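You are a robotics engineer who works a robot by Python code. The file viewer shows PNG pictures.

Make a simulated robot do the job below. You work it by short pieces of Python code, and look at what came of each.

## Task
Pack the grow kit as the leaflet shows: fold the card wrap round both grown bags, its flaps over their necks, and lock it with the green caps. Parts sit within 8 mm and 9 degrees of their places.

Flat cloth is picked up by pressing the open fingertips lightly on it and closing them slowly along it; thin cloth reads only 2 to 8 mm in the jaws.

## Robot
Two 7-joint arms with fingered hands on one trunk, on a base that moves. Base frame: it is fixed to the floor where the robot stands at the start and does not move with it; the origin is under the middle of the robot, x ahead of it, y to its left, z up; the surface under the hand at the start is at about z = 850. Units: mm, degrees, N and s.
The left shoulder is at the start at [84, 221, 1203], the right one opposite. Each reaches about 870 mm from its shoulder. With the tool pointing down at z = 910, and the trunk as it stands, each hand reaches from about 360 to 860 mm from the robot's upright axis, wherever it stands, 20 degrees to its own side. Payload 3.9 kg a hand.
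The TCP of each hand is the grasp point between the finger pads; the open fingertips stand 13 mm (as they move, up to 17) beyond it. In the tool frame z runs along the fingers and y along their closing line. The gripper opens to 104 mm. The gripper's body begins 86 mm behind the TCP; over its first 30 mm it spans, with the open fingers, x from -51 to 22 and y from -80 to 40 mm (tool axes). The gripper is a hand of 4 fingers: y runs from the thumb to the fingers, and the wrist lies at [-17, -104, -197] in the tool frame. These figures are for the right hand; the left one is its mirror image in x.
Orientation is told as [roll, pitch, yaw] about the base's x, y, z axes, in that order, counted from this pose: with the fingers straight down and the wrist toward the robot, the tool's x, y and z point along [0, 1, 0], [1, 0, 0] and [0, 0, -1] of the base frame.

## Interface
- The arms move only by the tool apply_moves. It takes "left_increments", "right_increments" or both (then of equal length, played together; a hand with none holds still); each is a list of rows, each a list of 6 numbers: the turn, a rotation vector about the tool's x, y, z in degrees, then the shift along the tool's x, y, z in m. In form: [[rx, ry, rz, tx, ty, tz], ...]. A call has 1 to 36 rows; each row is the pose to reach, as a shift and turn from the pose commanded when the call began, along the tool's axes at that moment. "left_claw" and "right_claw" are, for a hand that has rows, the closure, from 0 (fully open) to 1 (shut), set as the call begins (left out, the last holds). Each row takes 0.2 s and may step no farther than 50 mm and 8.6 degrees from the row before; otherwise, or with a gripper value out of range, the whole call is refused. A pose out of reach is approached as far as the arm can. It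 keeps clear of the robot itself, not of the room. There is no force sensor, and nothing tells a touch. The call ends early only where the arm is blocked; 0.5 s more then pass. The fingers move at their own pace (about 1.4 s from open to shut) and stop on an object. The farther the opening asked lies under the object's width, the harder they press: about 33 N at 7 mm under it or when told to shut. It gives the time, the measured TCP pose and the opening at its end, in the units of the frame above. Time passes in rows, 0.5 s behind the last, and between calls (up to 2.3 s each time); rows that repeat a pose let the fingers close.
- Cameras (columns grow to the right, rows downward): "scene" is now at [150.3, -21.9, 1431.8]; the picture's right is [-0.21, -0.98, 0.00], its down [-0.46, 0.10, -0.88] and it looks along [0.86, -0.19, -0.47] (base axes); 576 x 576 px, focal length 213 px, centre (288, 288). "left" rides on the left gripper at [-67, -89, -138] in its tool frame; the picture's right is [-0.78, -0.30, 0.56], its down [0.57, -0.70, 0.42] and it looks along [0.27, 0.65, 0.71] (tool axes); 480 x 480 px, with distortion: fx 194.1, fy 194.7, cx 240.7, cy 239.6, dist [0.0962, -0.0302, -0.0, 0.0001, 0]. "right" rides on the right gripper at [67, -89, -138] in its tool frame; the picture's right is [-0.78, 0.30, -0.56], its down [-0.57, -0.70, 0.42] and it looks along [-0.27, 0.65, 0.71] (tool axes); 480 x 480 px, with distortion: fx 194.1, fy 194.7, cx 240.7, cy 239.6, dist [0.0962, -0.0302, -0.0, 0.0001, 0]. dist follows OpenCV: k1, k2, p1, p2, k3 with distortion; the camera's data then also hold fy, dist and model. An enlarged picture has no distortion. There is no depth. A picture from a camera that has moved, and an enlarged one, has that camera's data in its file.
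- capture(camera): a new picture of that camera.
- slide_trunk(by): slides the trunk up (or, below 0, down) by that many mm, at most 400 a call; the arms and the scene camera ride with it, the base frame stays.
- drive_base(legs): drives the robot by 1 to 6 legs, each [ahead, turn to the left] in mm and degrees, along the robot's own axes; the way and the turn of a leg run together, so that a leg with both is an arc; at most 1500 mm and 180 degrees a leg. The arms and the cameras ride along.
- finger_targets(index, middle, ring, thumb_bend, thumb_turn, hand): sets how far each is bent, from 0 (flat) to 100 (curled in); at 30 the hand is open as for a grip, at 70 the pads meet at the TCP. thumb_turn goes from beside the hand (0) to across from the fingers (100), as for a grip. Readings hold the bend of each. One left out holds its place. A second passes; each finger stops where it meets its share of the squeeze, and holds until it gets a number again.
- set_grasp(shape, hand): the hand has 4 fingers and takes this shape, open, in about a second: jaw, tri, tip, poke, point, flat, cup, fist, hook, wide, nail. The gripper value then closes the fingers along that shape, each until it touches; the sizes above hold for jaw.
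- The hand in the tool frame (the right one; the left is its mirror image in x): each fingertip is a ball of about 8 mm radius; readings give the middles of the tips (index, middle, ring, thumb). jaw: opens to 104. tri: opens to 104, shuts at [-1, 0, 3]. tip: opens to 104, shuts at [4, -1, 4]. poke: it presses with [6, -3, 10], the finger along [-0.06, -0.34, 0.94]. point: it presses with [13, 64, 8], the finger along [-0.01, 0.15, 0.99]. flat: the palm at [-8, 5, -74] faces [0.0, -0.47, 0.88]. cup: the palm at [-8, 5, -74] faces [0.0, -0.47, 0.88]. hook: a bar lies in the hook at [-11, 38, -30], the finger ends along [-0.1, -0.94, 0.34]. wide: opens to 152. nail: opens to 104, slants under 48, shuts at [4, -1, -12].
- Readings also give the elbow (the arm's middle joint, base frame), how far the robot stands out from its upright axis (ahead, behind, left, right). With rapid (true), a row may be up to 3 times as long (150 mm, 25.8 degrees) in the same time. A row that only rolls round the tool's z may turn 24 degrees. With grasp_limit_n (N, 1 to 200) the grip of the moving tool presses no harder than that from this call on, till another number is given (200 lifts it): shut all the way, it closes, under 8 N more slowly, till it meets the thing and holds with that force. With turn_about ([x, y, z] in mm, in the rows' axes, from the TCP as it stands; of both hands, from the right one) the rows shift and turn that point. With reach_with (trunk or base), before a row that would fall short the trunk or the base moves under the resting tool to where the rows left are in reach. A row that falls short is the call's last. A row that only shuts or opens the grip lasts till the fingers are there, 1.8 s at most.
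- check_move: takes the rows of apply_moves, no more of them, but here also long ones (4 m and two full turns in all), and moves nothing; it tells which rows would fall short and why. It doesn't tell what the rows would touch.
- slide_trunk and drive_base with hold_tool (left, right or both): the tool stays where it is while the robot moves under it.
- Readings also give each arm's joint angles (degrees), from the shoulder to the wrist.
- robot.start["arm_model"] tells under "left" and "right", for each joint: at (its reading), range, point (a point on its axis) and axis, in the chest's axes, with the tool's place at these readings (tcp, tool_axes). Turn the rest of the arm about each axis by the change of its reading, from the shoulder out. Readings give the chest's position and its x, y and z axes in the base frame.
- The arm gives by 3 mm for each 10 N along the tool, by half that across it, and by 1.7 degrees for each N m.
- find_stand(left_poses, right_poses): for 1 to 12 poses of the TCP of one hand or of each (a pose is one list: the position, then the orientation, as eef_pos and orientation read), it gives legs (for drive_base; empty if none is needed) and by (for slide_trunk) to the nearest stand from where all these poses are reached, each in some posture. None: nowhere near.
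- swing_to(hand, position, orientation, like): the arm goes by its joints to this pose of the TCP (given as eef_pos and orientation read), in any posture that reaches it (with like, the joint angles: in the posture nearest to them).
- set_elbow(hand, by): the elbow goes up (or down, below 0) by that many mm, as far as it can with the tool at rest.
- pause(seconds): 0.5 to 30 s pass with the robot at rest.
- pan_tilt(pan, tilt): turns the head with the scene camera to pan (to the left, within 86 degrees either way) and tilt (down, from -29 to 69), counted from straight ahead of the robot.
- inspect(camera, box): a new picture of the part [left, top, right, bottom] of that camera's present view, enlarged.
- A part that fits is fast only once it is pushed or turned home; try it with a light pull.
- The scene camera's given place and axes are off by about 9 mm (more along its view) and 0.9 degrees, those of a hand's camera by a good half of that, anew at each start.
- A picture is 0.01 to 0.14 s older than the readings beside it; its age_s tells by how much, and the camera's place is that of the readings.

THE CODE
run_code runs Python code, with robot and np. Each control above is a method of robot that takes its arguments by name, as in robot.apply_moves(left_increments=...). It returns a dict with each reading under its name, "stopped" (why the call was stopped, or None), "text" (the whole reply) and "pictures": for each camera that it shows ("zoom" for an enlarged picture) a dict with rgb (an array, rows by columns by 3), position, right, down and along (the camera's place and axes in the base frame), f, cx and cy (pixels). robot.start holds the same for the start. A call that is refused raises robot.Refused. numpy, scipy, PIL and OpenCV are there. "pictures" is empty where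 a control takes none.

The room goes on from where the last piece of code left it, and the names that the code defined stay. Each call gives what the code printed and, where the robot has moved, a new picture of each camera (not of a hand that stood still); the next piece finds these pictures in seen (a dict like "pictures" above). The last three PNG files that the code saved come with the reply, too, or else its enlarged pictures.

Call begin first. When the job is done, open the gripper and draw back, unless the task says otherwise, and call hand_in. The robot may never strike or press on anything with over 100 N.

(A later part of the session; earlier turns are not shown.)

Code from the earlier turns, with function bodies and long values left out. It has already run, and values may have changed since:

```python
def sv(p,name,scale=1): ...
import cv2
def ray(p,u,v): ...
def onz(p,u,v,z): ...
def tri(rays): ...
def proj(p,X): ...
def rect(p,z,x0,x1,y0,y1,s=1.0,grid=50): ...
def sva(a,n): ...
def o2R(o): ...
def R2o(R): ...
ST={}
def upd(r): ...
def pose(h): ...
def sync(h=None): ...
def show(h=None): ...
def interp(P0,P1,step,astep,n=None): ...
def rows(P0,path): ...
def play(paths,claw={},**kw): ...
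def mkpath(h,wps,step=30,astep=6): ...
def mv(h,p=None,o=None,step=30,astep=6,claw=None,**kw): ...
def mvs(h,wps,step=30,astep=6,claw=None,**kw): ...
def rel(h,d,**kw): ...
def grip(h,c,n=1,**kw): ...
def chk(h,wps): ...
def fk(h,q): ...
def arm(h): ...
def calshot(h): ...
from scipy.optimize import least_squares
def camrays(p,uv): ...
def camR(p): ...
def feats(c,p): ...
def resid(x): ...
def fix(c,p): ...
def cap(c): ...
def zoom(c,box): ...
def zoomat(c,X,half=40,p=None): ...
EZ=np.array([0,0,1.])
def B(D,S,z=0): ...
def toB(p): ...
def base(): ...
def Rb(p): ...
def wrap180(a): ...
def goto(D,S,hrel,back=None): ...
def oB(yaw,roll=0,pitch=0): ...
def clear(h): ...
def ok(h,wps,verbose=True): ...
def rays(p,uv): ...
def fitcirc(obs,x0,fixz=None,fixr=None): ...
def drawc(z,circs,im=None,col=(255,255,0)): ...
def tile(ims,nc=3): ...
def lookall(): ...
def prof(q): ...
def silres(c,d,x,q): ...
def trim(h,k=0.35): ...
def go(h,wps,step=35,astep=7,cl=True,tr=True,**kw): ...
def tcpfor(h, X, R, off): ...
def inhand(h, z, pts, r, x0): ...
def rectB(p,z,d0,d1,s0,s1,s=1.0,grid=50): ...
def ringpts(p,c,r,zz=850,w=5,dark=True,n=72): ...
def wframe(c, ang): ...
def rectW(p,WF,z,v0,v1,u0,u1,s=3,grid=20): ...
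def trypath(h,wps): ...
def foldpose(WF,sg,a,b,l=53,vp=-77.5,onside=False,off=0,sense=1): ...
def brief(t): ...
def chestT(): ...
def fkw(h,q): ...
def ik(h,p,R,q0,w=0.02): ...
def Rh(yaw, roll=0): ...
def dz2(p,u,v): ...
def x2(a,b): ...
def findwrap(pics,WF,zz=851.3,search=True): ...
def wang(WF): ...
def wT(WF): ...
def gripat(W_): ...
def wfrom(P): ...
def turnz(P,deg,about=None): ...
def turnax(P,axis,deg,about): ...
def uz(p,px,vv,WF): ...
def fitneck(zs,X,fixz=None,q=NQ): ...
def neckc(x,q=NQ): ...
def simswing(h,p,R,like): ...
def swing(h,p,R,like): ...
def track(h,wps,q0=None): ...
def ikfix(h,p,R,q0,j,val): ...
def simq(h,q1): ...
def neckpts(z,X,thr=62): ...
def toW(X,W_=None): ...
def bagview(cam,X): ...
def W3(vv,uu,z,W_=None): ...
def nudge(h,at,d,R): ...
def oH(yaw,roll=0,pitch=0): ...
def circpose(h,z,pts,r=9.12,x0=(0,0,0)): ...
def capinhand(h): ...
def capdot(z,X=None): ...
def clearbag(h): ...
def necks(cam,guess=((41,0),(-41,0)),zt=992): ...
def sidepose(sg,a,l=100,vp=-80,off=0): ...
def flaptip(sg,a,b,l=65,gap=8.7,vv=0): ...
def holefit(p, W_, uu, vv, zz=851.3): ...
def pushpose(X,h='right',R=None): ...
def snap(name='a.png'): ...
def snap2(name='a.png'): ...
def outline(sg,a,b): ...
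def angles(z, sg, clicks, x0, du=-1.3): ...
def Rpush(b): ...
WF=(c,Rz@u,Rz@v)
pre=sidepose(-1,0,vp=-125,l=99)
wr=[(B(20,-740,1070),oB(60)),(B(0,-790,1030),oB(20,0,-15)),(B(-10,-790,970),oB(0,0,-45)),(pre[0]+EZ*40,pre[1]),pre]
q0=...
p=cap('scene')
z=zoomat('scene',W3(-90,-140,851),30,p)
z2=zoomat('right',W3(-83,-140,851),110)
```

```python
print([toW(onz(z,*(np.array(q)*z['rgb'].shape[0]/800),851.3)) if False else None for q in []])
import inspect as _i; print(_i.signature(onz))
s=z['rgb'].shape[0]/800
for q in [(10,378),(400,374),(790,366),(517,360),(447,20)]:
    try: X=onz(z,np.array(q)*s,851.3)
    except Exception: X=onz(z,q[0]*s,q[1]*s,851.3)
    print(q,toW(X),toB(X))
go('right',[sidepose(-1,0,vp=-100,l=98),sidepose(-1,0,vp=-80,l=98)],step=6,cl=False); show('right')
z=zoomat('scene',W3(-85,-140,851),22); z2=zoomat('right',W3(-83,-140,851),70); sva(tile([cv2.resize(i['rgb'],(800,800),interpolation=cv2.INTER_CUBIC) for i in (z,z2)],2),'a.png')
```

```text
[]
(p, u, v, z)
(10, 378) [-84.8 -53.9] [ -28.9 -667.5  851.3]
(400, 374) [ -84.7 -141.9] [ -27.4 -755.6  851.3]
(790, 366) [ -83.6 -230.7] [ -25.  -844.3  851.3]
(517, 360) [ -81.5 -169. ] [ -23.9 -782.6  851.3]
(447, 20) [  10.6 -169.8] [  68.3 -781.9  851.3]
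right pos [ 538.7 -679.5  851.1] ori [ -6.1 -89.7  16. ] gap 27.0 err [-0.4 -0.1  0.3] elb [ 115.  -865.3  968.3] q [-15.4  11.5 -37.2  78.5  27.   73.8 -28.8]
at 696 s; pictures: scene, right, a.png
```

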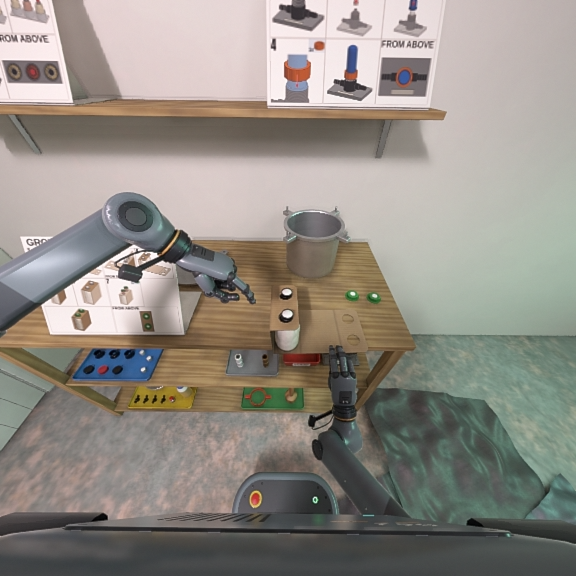

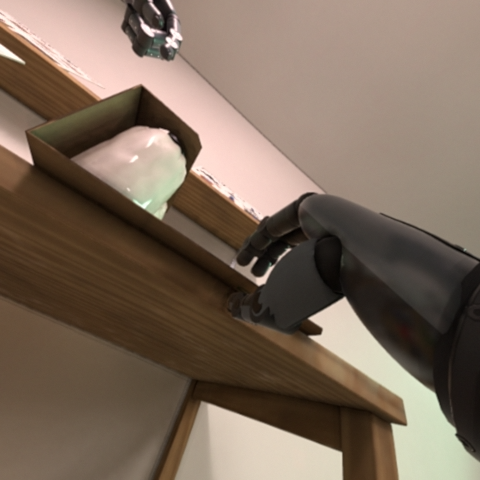

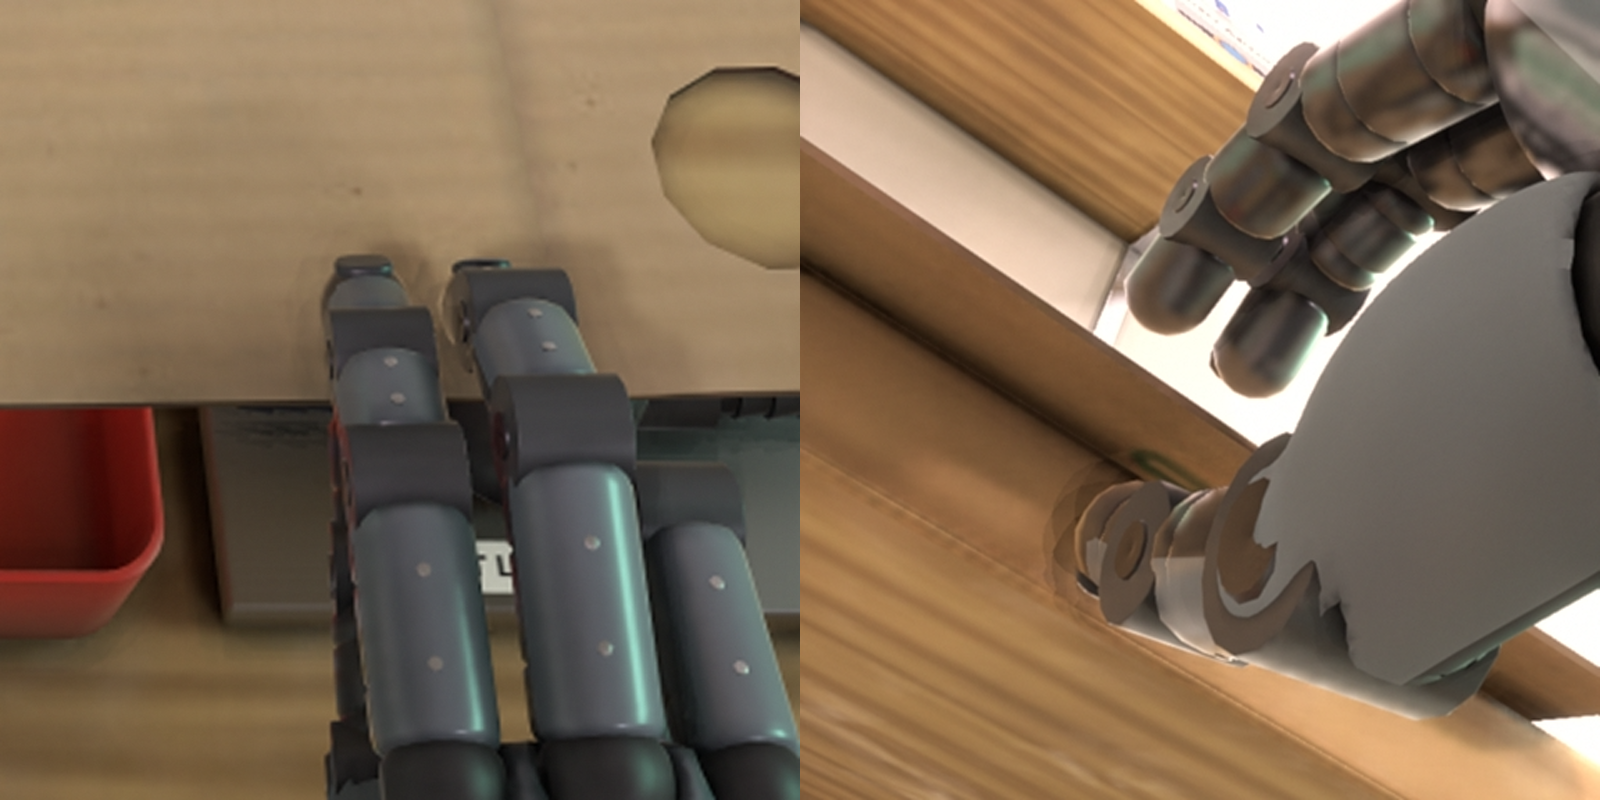

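```python
grip('right',0.93,grasp_limit_n=10); print(ST['right_finger_gap'],ST['right_fingertips'])
path=[sidepose(-1,a,l=98,vp=-80) for a in np.arange(1.5,45.1,1.5)]
print(trypath('right',[sidepose(-1,a,l=98,vp=-80) for a in range(10,92,10)]))
play({'right':path}); show('right'); ims=snap('a.png')
```

```text
6.7 [[8.2, 9.1, 3.3], [-10.2, 9.8, 4.2], [-30.3, -7.4, -54.9], [0.3, -10.1, 2.1]]
every row is in reach
right pos [ 534.2 -651.5  919.4] ori [-90.1 -44.9  99.3] gap 6.8 err [-0.3 -0.5 -0.6] elb [  69.9 -917.7  992.4] q [-25.   21.3 -34.2 104.6   6.7  42.9 -54.2]
at 704 s; pictures: scene, right, a.png
```

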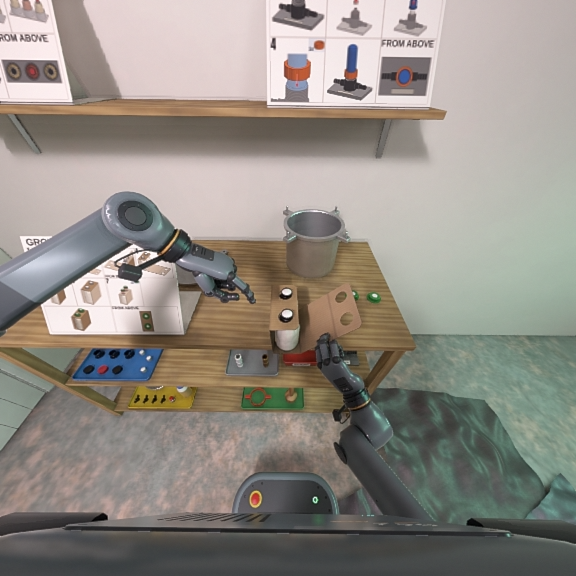

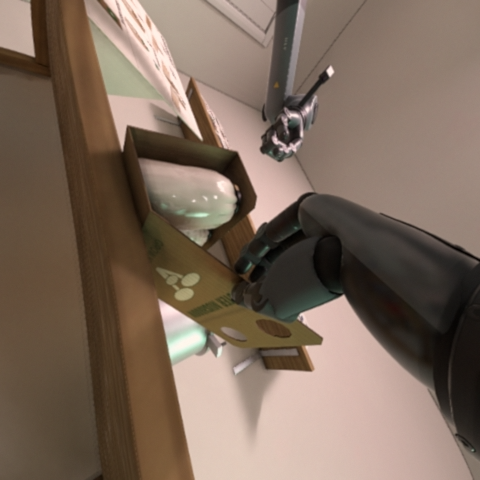

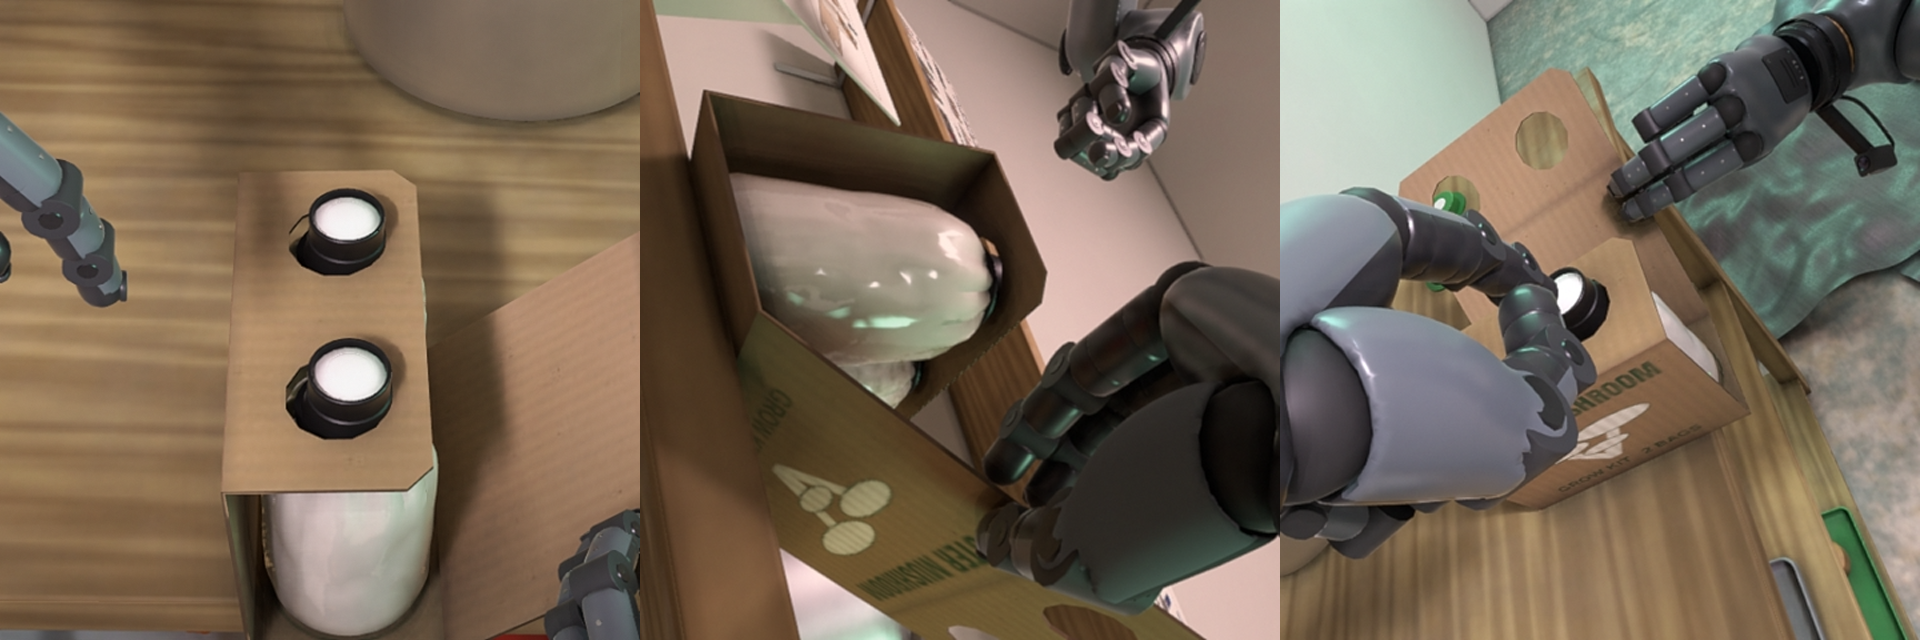

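```python
play({'right':[sidepose(-1,a,l=98,vp=-80) for a in np.arange(46.5,84.1,1.5)]}); show('right')
def snap3(name='a.png'):
    ims=[zoomat('scene',W3(0,-10,980),45),zoomat('right',W3(-60,-30,965),90),zoomat('left',W3(-20,-20,990),90)]
    sva(tile([cv2.resize(i['rgb'],(640,640),interpolation=cv2.INTER_CUBIC) for i in ims]),name); return ims
ims=snap3()
```

```text
right pos [ 525.4 -593.6  947.2] ori [-90.1  -6.   99.5] gap 7.5 err [ 0.8 -0.8 -1. ] elb [  62.2 -920.3  995.7] q [-26.5  22.2 -38.1 119.1 -14.8   9.2 -68.9]
at 709 s; pictures: scene, right, a.png
```

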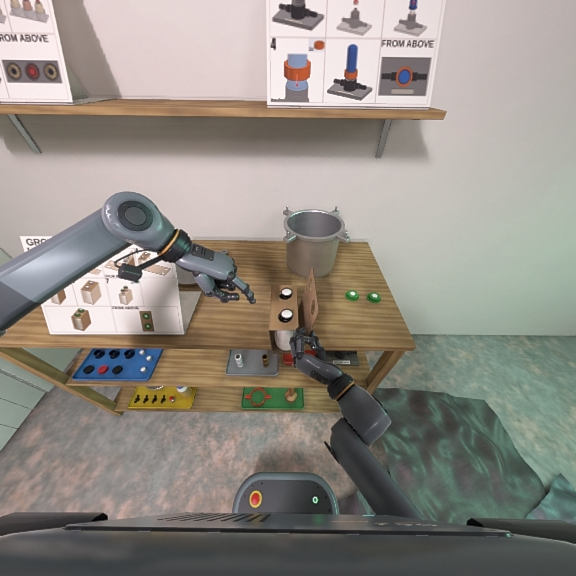

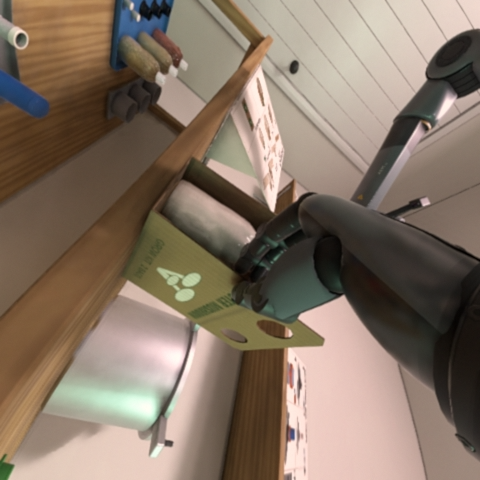

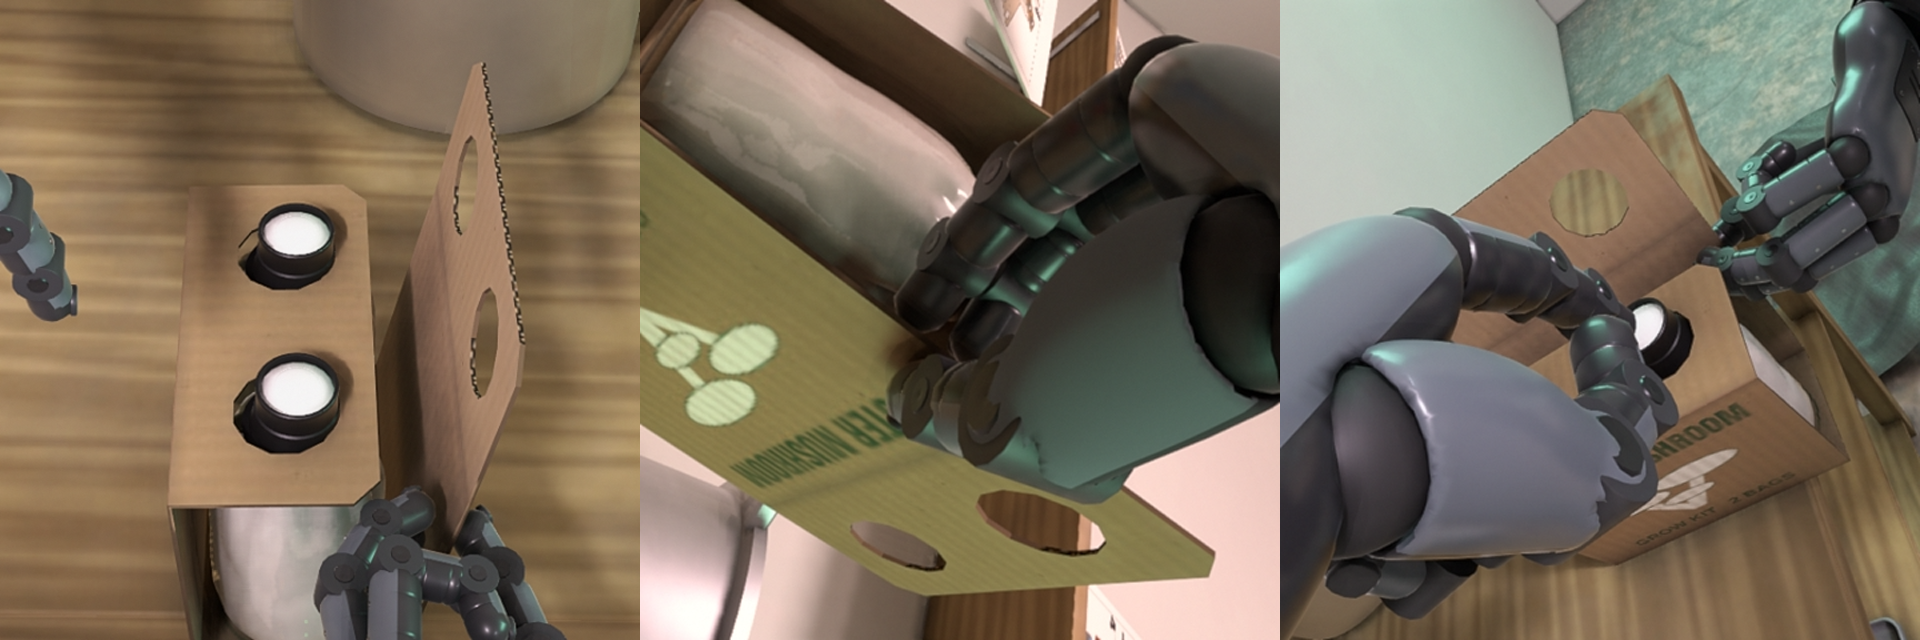

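```python
grip('right',1.0,grasp_limit_n=10); print(ST['right_finger_gap'],ST['right_fingertips'])
play({'right':[sidepose(-1,a,l=98,vp=-80) for a in np.arange(85,90.6,0.9)]}); show('right'); print(toW(pose('right')[0]))
ims=snap3('b.png'); z=zoomat('scene',W3(0,-20,1000),42); sva(cv2.resize(z['rgb'],(1152,1152),interpolation=cv2.INTER_CUBIC),'a.png')
```

```text
3.4 [[7.3, 6.0, 3.3], [-10.3, 5.6, 2.5], [-29.5, -7.5, -56.4], [-0.3, -9.2, 1.9]]
right pos [ 523.2 -582.9  948.6] ori [-90.1   0.4  99.4] gap 0.7 err [ 0.4 -0.9 -0.1] elb [  67.7 -917.   993.3] q [-25.7  21.8 -39.9 120.2 -18.7   3.3 -71. ]
[-79.8 -41.8]
at 712 s; pictures: scene, right, b.png, a.png
```

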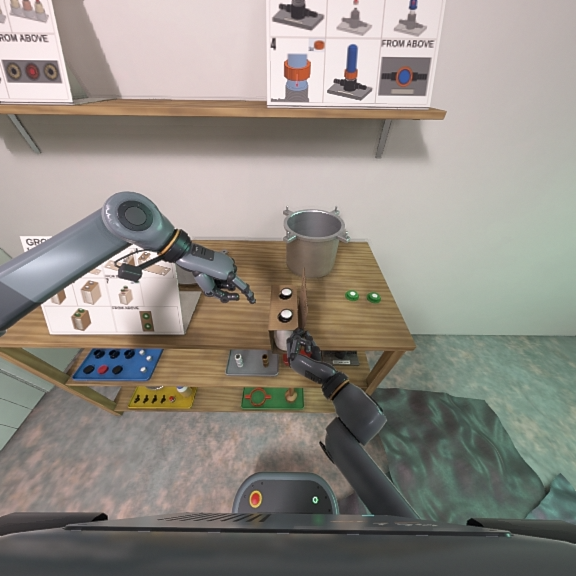

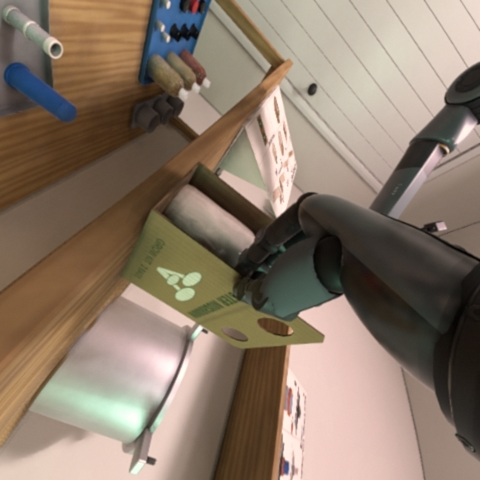

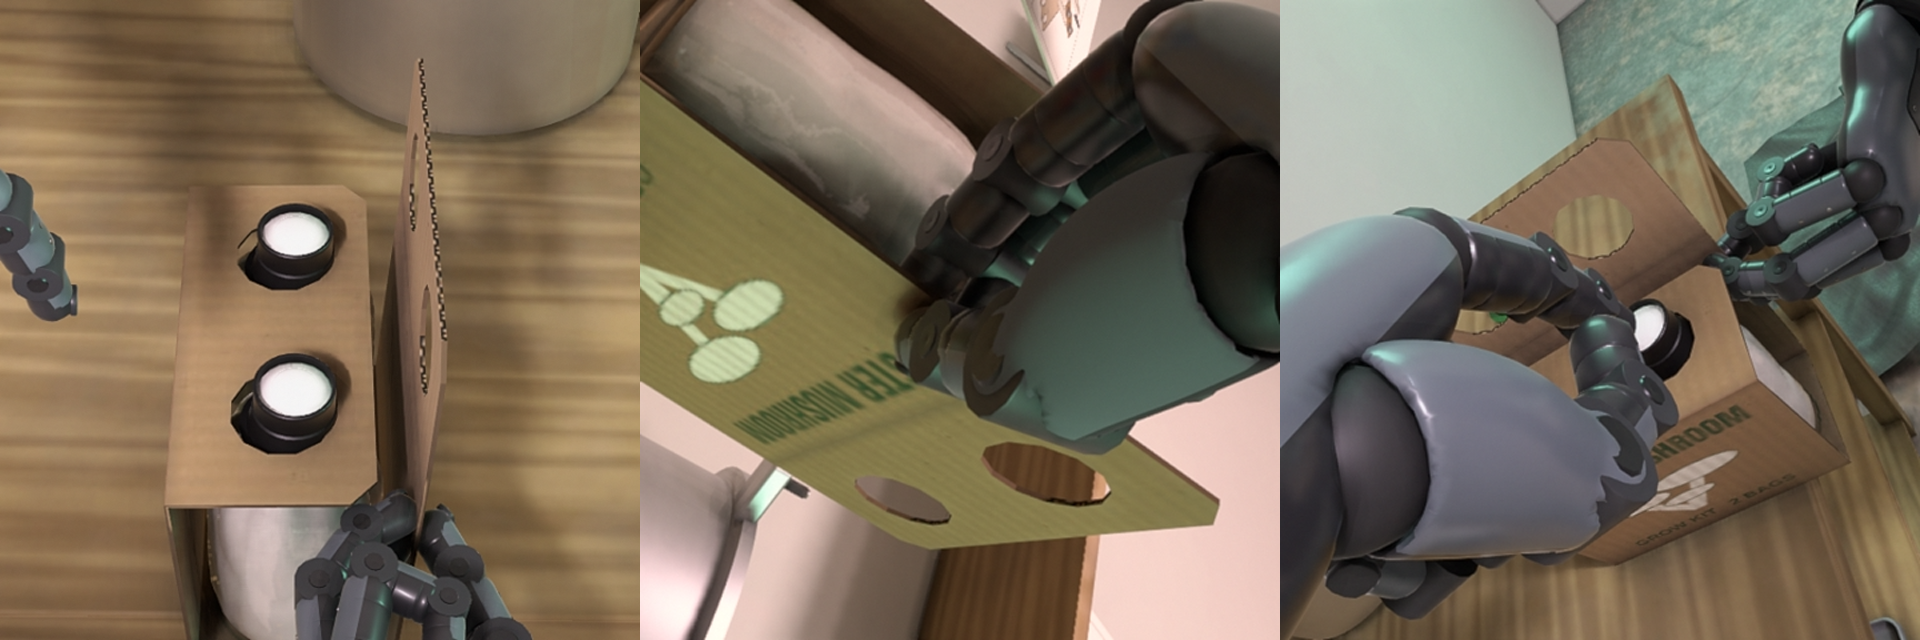

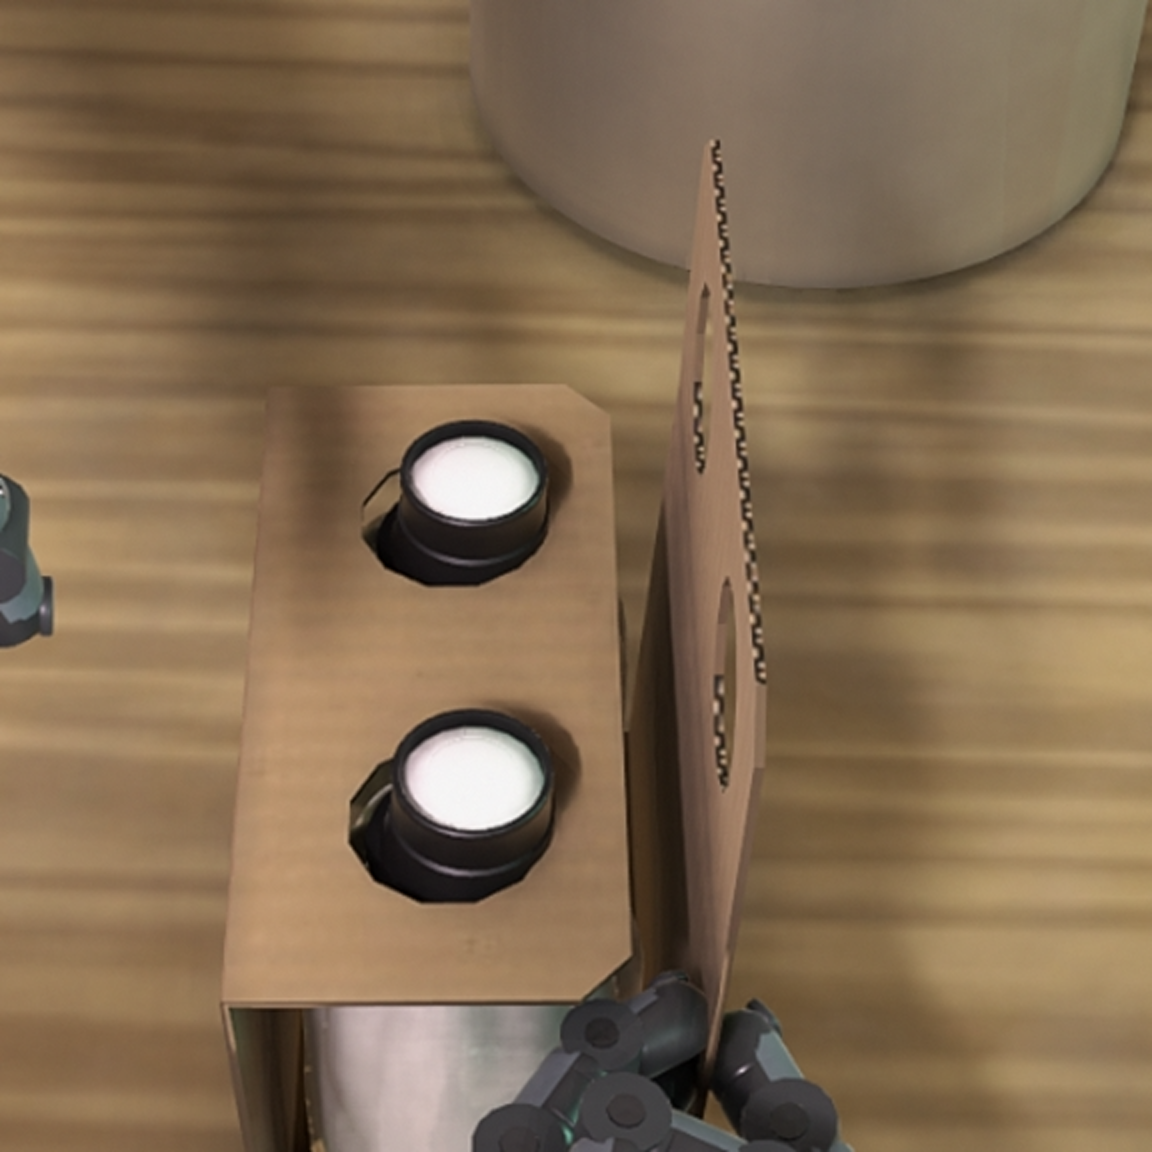

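```python
print(angles(z,-1,{(80,75):(358,70.5),(80,-75):(381,341.5),(0,83):(337.5,214),(72,-83):(381,384)},(90,0)))
for q in [(474,478),(473,778)]: print('neck',toW(onz(z,q[0]/2,q[1]/2,991.5)))
for q in [(268,387),(222,1001)]: print('left crease',toW(onz(z,q[0]/2,q[1]/2,975.3)))
print(ST['left_fingertips'])
TIPL=np.array(ST['left_fingertips'][0])
def pushL(X,R): return (np.array(X)-R@TIPL,R)
for b in (0,30,60,90): print(b,toW(flaptip(-1,90,b,l=66)),flaptip(-1,90,b,l=66)[2])
```

```text
(array([88.5,  0.3, -5.7]), np.float64(18.367918093330957))
neck [35.8  0.1]
neck [-45.    1.1]
left crease [80.5 46.4]
left crease [-84.8  48.6]
[[-13.2, 63.2, -0.1], [11.0, -6.8, -56.1], [30.1, -8.7, -60.9], [-19.2, 30.0, -25.3]]
0 [  0.  -50.2] 1042.7
30 [  0. -16.] 1038.207676649773
60 [-0.  11.3] 1017.2344210129247
90 [ 0.  24.5] 985.4000000000001
at 712 s; pictures: none, as the robot has not moved
```

```python
def fitall(z,CL,x0=None,du=-1.3,verbose=True):
    # CL: list of (sg,l,v,px,py) points on the flaps' outer faces (pixel units of z)
    def W_(x): return wframe(WF[0]+x[0]*WF[2]+x[1]*WF[1],wang(WF)+x[2])
    def f(x):
        w=W_(x); r=[]
        for sg,l,vv,px,py in CL:
            a,b=(x[3],x[4]) if sg==1 else (x[5],x[6])
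            r.append(proj(z,foldpose(w,sg,a,b,l=l,vp=vv)[0]+du*w[1])-[px,py])
        return np.r_[np.concatenate(r),x[1]*1.0,(x[3]-88.3)*2]
    s=least_squares(f,x0 or [0,0,0,88.3,91,90,0]); 
    if verbose: print('dv,du,dth,aL,bL,aR,bR',s.x,'res',s.fun)
    return s.x,W_(s.x)
CL=[(-1,80,75,716,141),(-1,80,-75,762,683),(-1,72,-83,762,768),(1,0,83,268,387),(1,0,-83,222,1001),(1,69,83,565,384),(1,77,75,610,414),(1,69,-83,578,999),(1,77,-75,633,955)]
x,W2=fitall(z,[(a,b,c,d/2-0.25,e/2-0.25) for a,b,c,d,e in CL])
```

```text
dv,du,dth,aL,bL,aR,bR [-1.7  2.  -0.9 87.3 91.4 83.4 11.5] res [-0.7 -2.8 -0.6  5.6  1.2 -3.9  0.2 -0.6 -1.3 -0.3  2.7 -0.2 -1.8 -3.1
  4.  -0.4 -2.9  3.7  2.  -2. ]
at 712 s; pictures: none, as the robot has not moved
```

```python
def fitall(z,CL,x0=None,du=-1.3,verbose=True,pri={}):
    def W_(x): return wframe(WF[0]+x[0]*WF[2]+x[1]*WF[1],wang(WF)+x[2])
    def f(x):
        w=W_(x); r=[]
        for sg,l,vv,px,py in CL:
            a,b=(x[3],x[4]) if sg==1 else (x[5],x[6])
            r.append(proj(z,foldpose(w,sg,a,b,l=l,vp=vv)[0]+du*w[1])-[px,py])
        return np.r_[np.concatenate(r),[(x[k]-m)*w_ for k,(m,w_) in pri.items()]]
    s=least_squares(f,x0 or [0,0,0,88.3,91,90,0]); 
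    if verbose: print('dv,du,dth,aL,bL,aR,bR',s.x,'res',s.fun)
    return s.x,W_(s.x)
CL=[(-1,80,73,716,141),(-1,80,-73,762,683),(-1,70,-83,762,768),(1,0,83,268,387),(1,0,-83,222,1001),(1,67,83,565,384),(1,77,73,610,414),(1,67,-83,578,999),(1,77,-73,633,955)]
x,W2=fitall(z,[(a,b,c,d/2-0.25,e/2-0.25) for a,b,c,d,e in CL],pri={1:(0.5,1),3:(88.3,0.5),6:(0,3)})
```

```text
dv,du,dth,aL,bL,aR,bR [-2.3  0.7 -0.9 87.  91.3 88.1  0. ] res [ 0.4 -0.9  0.5  0.3 -0.8 -0.8  1.3  0.4  0.4  1.1 -0.5 -0.  -0.4  0.1
  0.5  0.2 -1.2 -0.3  0.2 -0.6  0.1]
at 712 s; pictures: none, as the robot has not moved
```

```python
ims=[zoomat('scene',W3(-85,-25,965),14),zoomat('left',W3(-85,-25,970),30),zoomat('left',W3(-70,41,855),30),zoomat('right',W3(-83,0,851),45),zoomat('right',W3(-83,-20,960),40),zoomat('scene',W3(-83,0,851),20)]
def ov(z,pts,col=(0,255,255)):
    im=np.ascontiguousarray(z['rgb'].astype(np.uint8)).copy()
    for X in pts:
        q=proj(z,X); cv2.circle(im,(int(round(q[0])),int(round(q[1]))),3,col,1)
    return im
pts=[W3(-83,41.5,851),W3(-83,-41.5,851),W3(83,41.5,851),W3(83,-41.5,851)]
sva(tile([cv2.resize(ov(i,pts),(620,620),interpolation=cv2.INTER_CUBIC) for i in ims]),'a.png')
```

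```text
at 712 s; pictures: a.png
```

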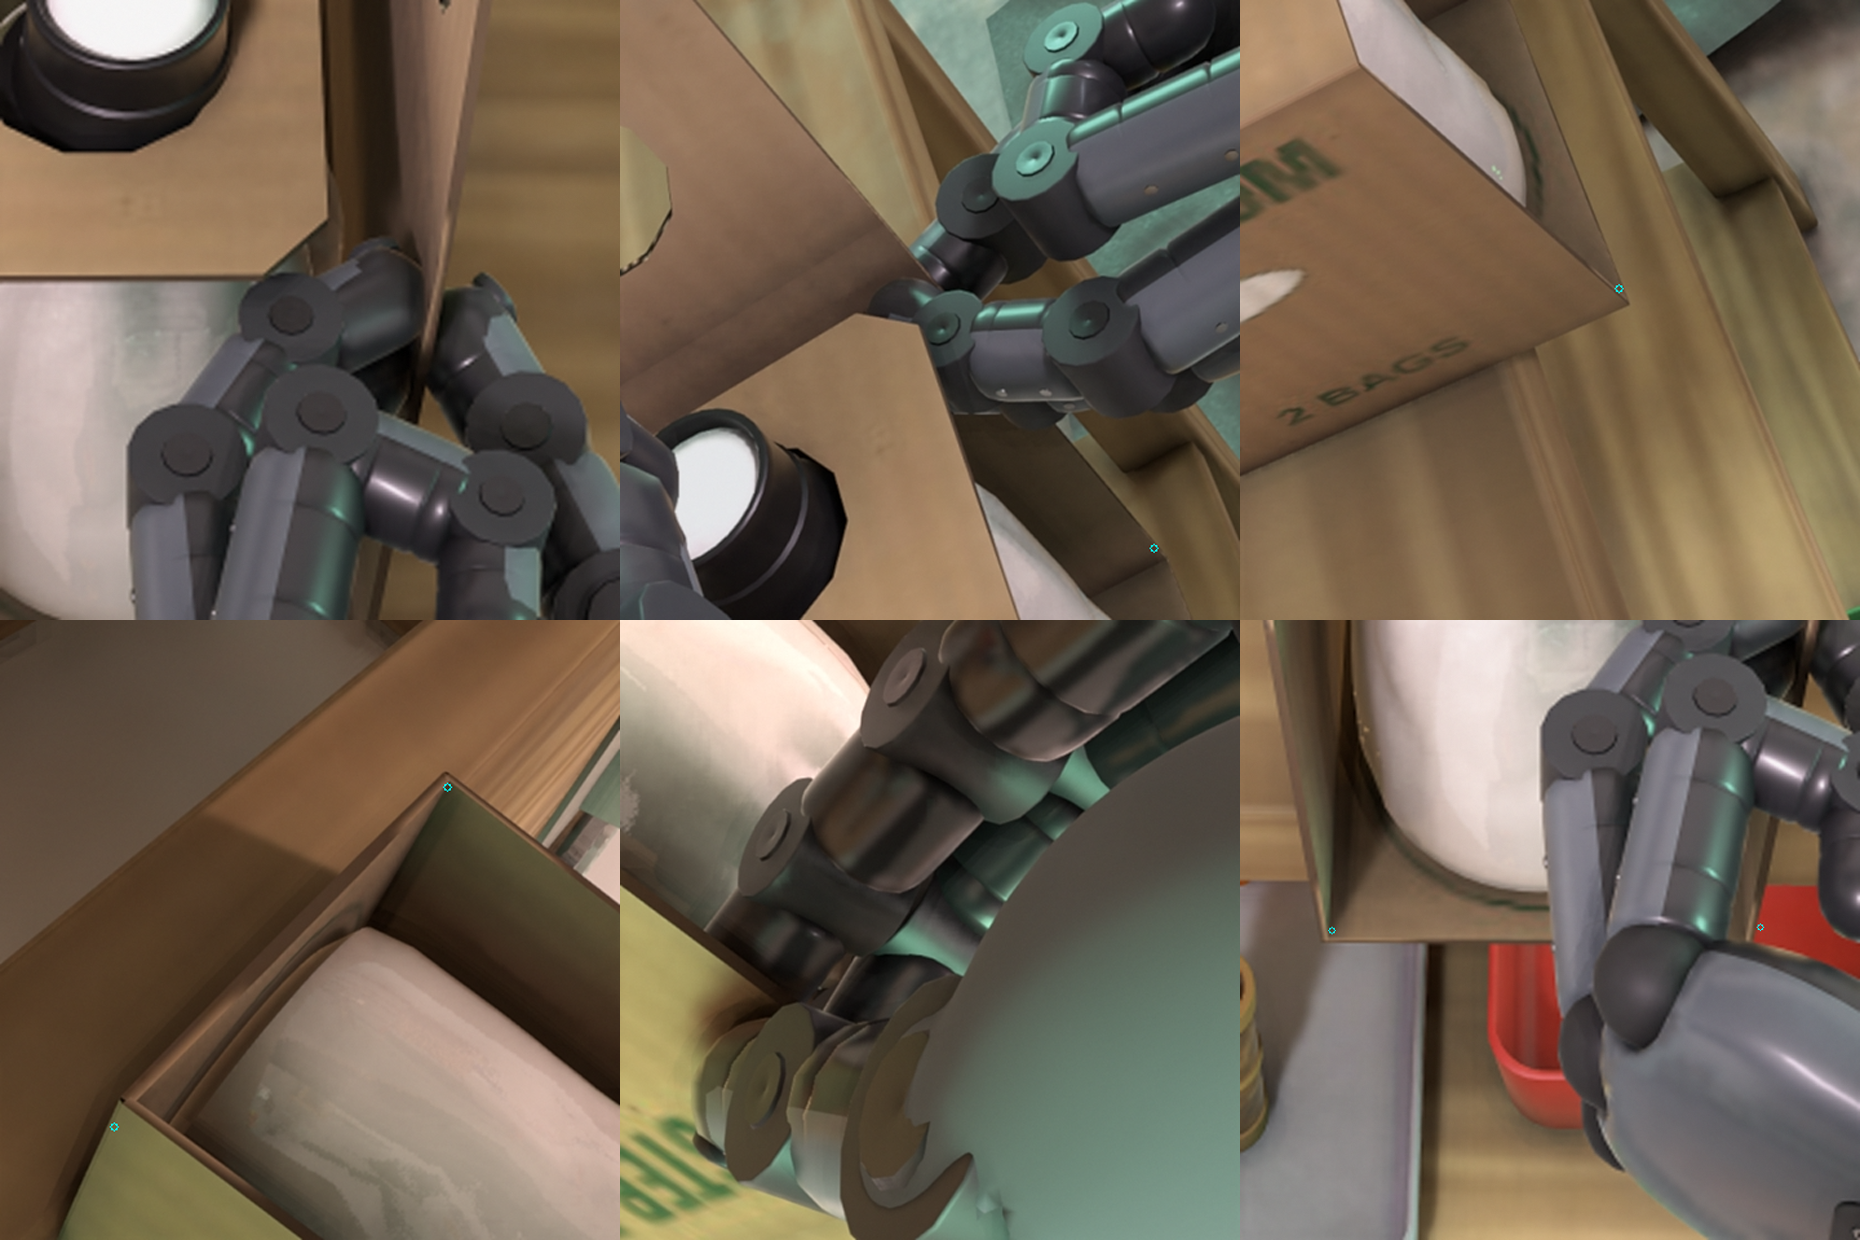

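```python
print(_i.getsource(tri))
def px(i,x,y,S=620): s=ims[i]['rgb'].shape[0]/S; return (ims[i],(x+.5)*s-.5,(y+.5)*s-.5)
for nm,obs in {'nearL':[px(2,389,303),px(3,446,152),px(5,83,321)],'nearR':[px(1,546,558),px(3,123,479),px(5,512,318)]}.items():
    try: r=tri(obs)
    except Exception as e: r=tri(*obs)
    X=r[0] if isinstance(r,tuple) else r; print(nm,toW(X),X[2],r)
    print([toW(onz(*o,850.5)) for o in obs])
```

```text
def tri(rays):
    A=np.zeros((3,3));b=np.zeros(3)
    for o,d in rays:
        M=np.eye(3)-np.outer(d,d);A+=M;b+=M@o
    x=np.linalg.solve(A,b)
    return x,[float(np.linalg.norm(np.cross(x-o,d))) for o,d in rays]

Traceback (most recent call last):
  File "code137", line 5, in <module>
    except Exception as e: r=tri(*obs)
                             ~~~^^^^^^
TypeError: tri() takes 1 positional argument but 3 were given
at 712 s; pictures: none, as the robot has not moved
```

```python
def tripx(obs): 
    X,e=tri([ray(*o) for o in obs]); return X,np.round(e,1)
for nm,obs in {'nearL':[px(2,389,303),px(3,446,152),px(5,83,321)],'nearR':[px(1,546,558),px(3,123,479),px(5,512,318)]}.items():
    X,e=tripx(obs); print(nm,toW(X),X[2],e); print([toW(onz(*o,850.5)) for o in obs])
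```

```text
nearL [-83.6  43.7] 848.953952958723 [0.7 0.6 0.7]
[array([-83.7,  45.1]), array([-88.7,  36.7]), array([-84.9,  43. ])]
nearR [-84.6 -39.2] 849.6186373179394 [0.7 0.4 0.7]
[array([-84.6, -37.7]), array([-87.3, -40.9]), array([-85.1, -39.8])]
at 712 s; pictures: none, as the robot has not moved
```

```python
for nm,obs in {'midjoint top':[px(0,290,316),px(1,325,328)],'Lflap corner a':[px(0,265,276),px(1,299,325)],'Lflap corner b':[px(0,329,219),px(1,241,314)]}.items():
    X,e=tripx(obs); print(nm,toW(X),X[2],e)
WFold=WF; WF=wframe(WF[0]+1.0*WF[1]-1.2*WF[2],wang(WF)-0.8)
print(toW(pose('right')[0]))
```

```text
midjoint top [-86.2 -23. ] 965.7540949052204 [0.1 0.1]
Lflap corner a [-84.3 -19.1] 973.7756281882693 [0.2 0.2]
Lflap corner b [-74.6 -29.1] 973.9153296127698 [0.1 0.1]
[-78.  -43.8]
at 712 s; pictures: none, as the robot has not moved
```

```python
RL=oB(-80)
w=[pushL(W3(0,40,1095),RL),pushL(W3(0,-68,1090),RL),pushL(W3(0,-68,1046),RL)]
print(trypath('left',w+[pushL(flaptip(-1,90,b,l=68),RL) for b in (20,45,70,90)]))
go('left',w,step=14); show()
def snap4(name='a.png',hs=45):
    ims=[zoomat('scene',W3(0,-10,1000),hs),zoomat('left',W3(-10,-10,1000),85),zoomat('right',W3(-60,-20,975),90)]
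    sva(tile([cv2.resize(i['rgb'],(640,640),interpolation=cv2.INTER_CUBIC) for i in ims]),name); return ims
ims=snap4()
```

```text
every row is in reach
left TCP(B) [  55.2 -508.5 1091.6] elbow [-194.7 -192.1 1185. ] clear leaflet/shelf {'upper': (304, 521), 'fore': (192, 261), 'hand': (189, 263), 'cam': (253, 383)}
left TCP(B) [  56.4 -615.4 1089. ] elbow [-147.4 -252.9 1185.1] clear leaflet/shelf {'upper': (262, 477), 'fore': (221, 261), 'hand': (257, 263), 'cam': (319, 383)}
left TCP(B) [  55.2 -615.2 1046.9] elbow [-155.4 -250.6 1166.8] clear leaflet/shelf {'upper': (260, 491), 'fore': (209, 276), 'hand': (237, 278), 'cam': (305, 401)}
left pos [ 595.5 -531.2 1046.9] ori [  0.    0.  -71.4] gap 96.0 err [-0.4 -0.3  0.7] elb [ 330.  -205.2 1166. ] q [ 56.6  43.8 -45.2  87.3 -89.7  70.4 144.3]
right pos [ 522.9 -582.9  948.5] ori [-90.1   0.5  99.5] gap 0.0 err [ 0.1 -0.9 -0.2] elb [  63.9 -918.5  994.9] q [-25.7  21.9 -39.9 120.2 -18.7   3.3 -71. ]
at 718 s; pictures: scene, left, a.png
```

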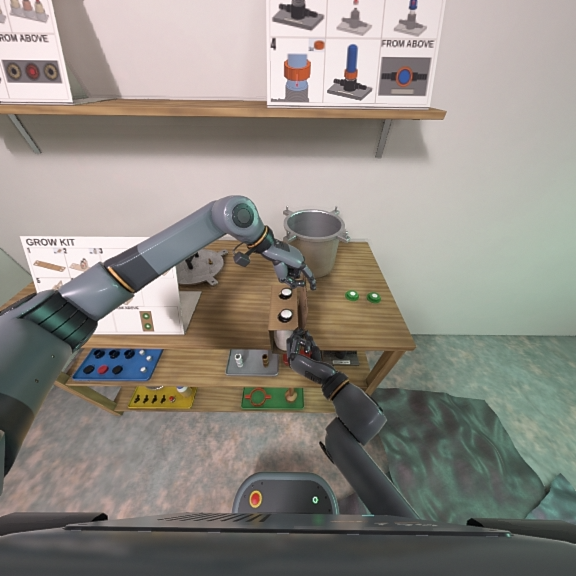

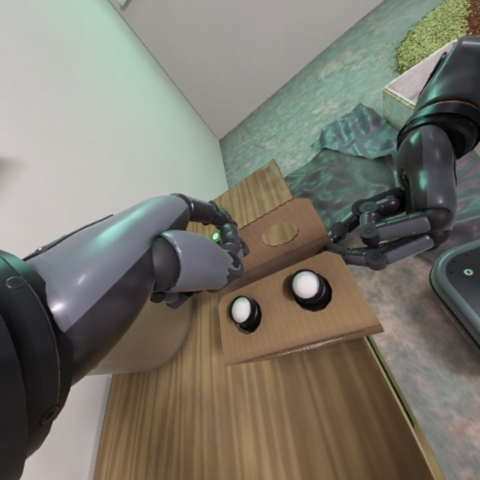

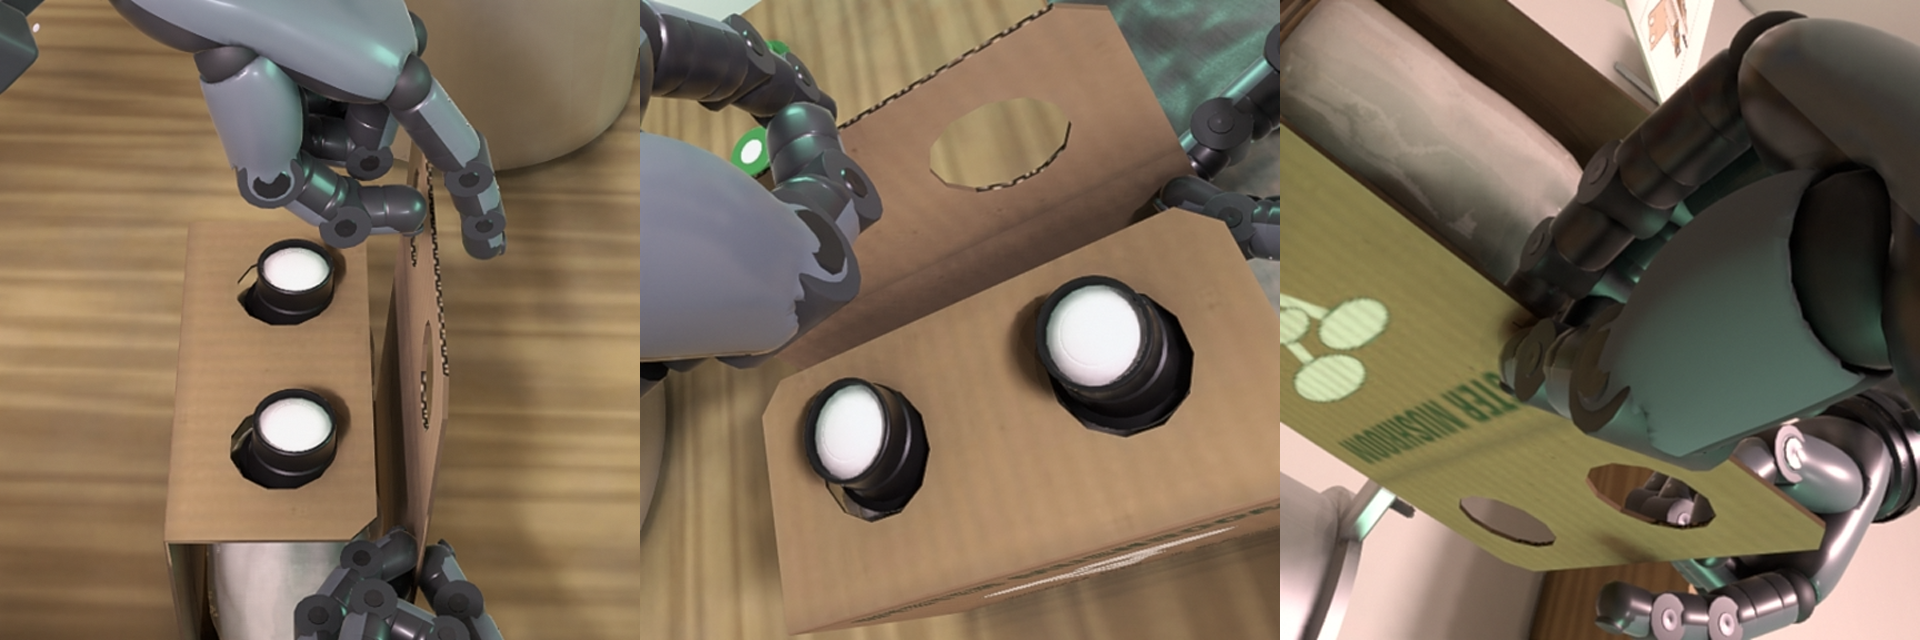

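```python
path=mkpath('left',[pushL(flaptip(-1,88,-2,l=68),RL)],step=2.5)+[pushL(flaptip(-1,88,b,l=68),RL) for b in np.arange(0,46,2.0)]
play({'left':path}); show(); ims=snap4()
```

```text
left pos [ 587.  -471.4 1033.8] ori [  0.   -0.2 -71.5] gap 0.0 err [ 0.2 -1.1  0.9] elb [ 296.9 -170.7 1166.1] q [ 50.3  51.2 -41.9  89.9 -85.7  70.6 137.3]
right pos [ 522.8 -583.   948.5] ori [-90.2   0.6  99.5] gap 0.5 err [-0.  -1.  -0.2] elb [  64.7 -919.5  994. ] q [-25.5  21.8 -39.9 120.1 -18.7   3.2 -71. ]
at 724 s; pictures: scene, left, a.png
```

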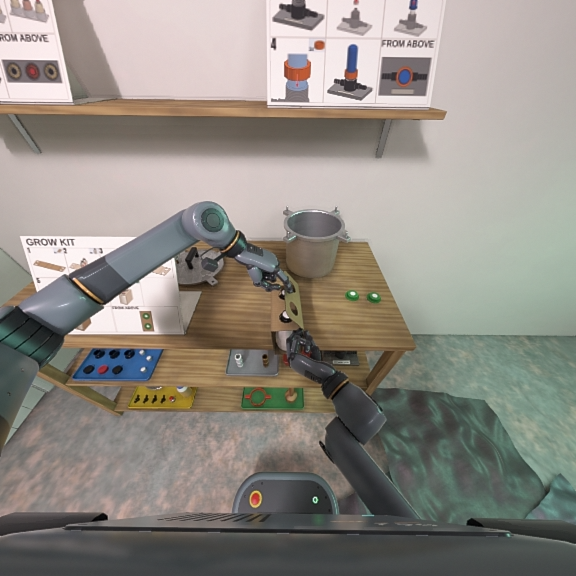

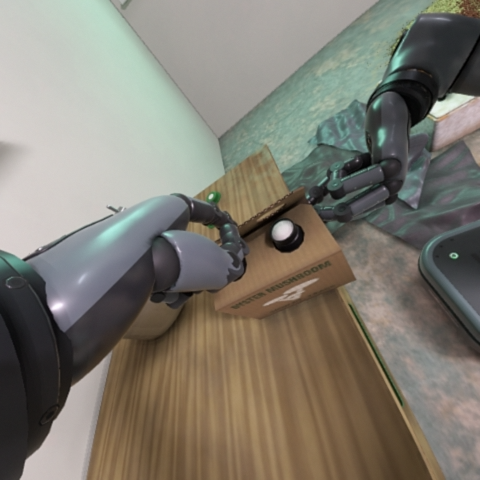

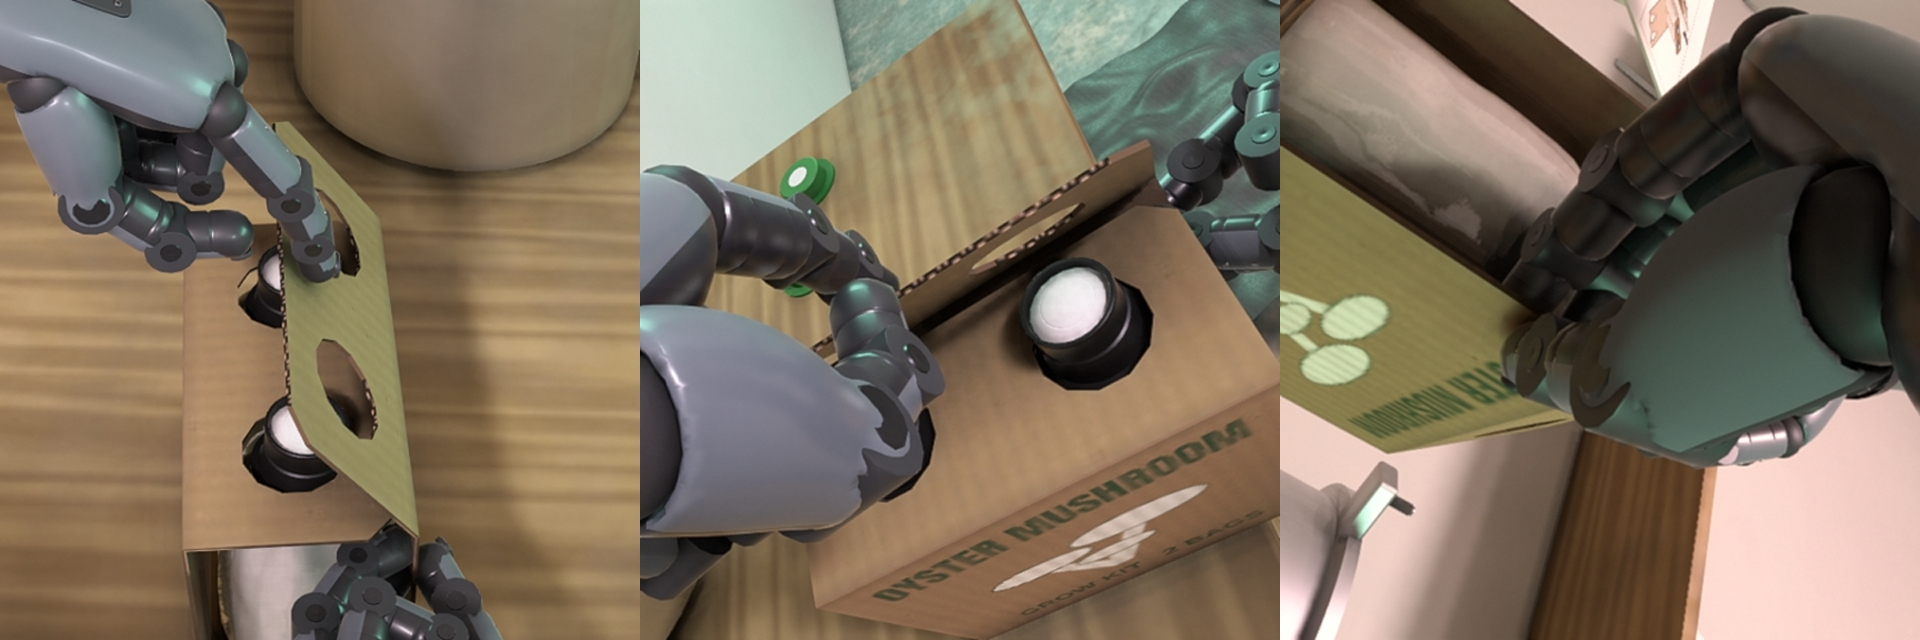

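```python
z=zoomat('scene',W3(-20,0,965),50); sva(cv2.resize(z['rgb'],(1152,1152),interpolation=cv2.INTER_CUBIC),'a.png')
zl=zoomat('left',W3(0,20,950),110); sva(cv2.resize(zl['rgb'],(960,960),interpolation=cv2.INTER_CUBIC),'b.png')
zr=zoomat('right',W3(-83,0,880),70); sva(cv2.resize(zr['rgb'],(960,960),interpolation=cv2.INTER_CUBIC),'c.png')
```

```text
at 724 s; pictures: a.png, b.png, c.png
```

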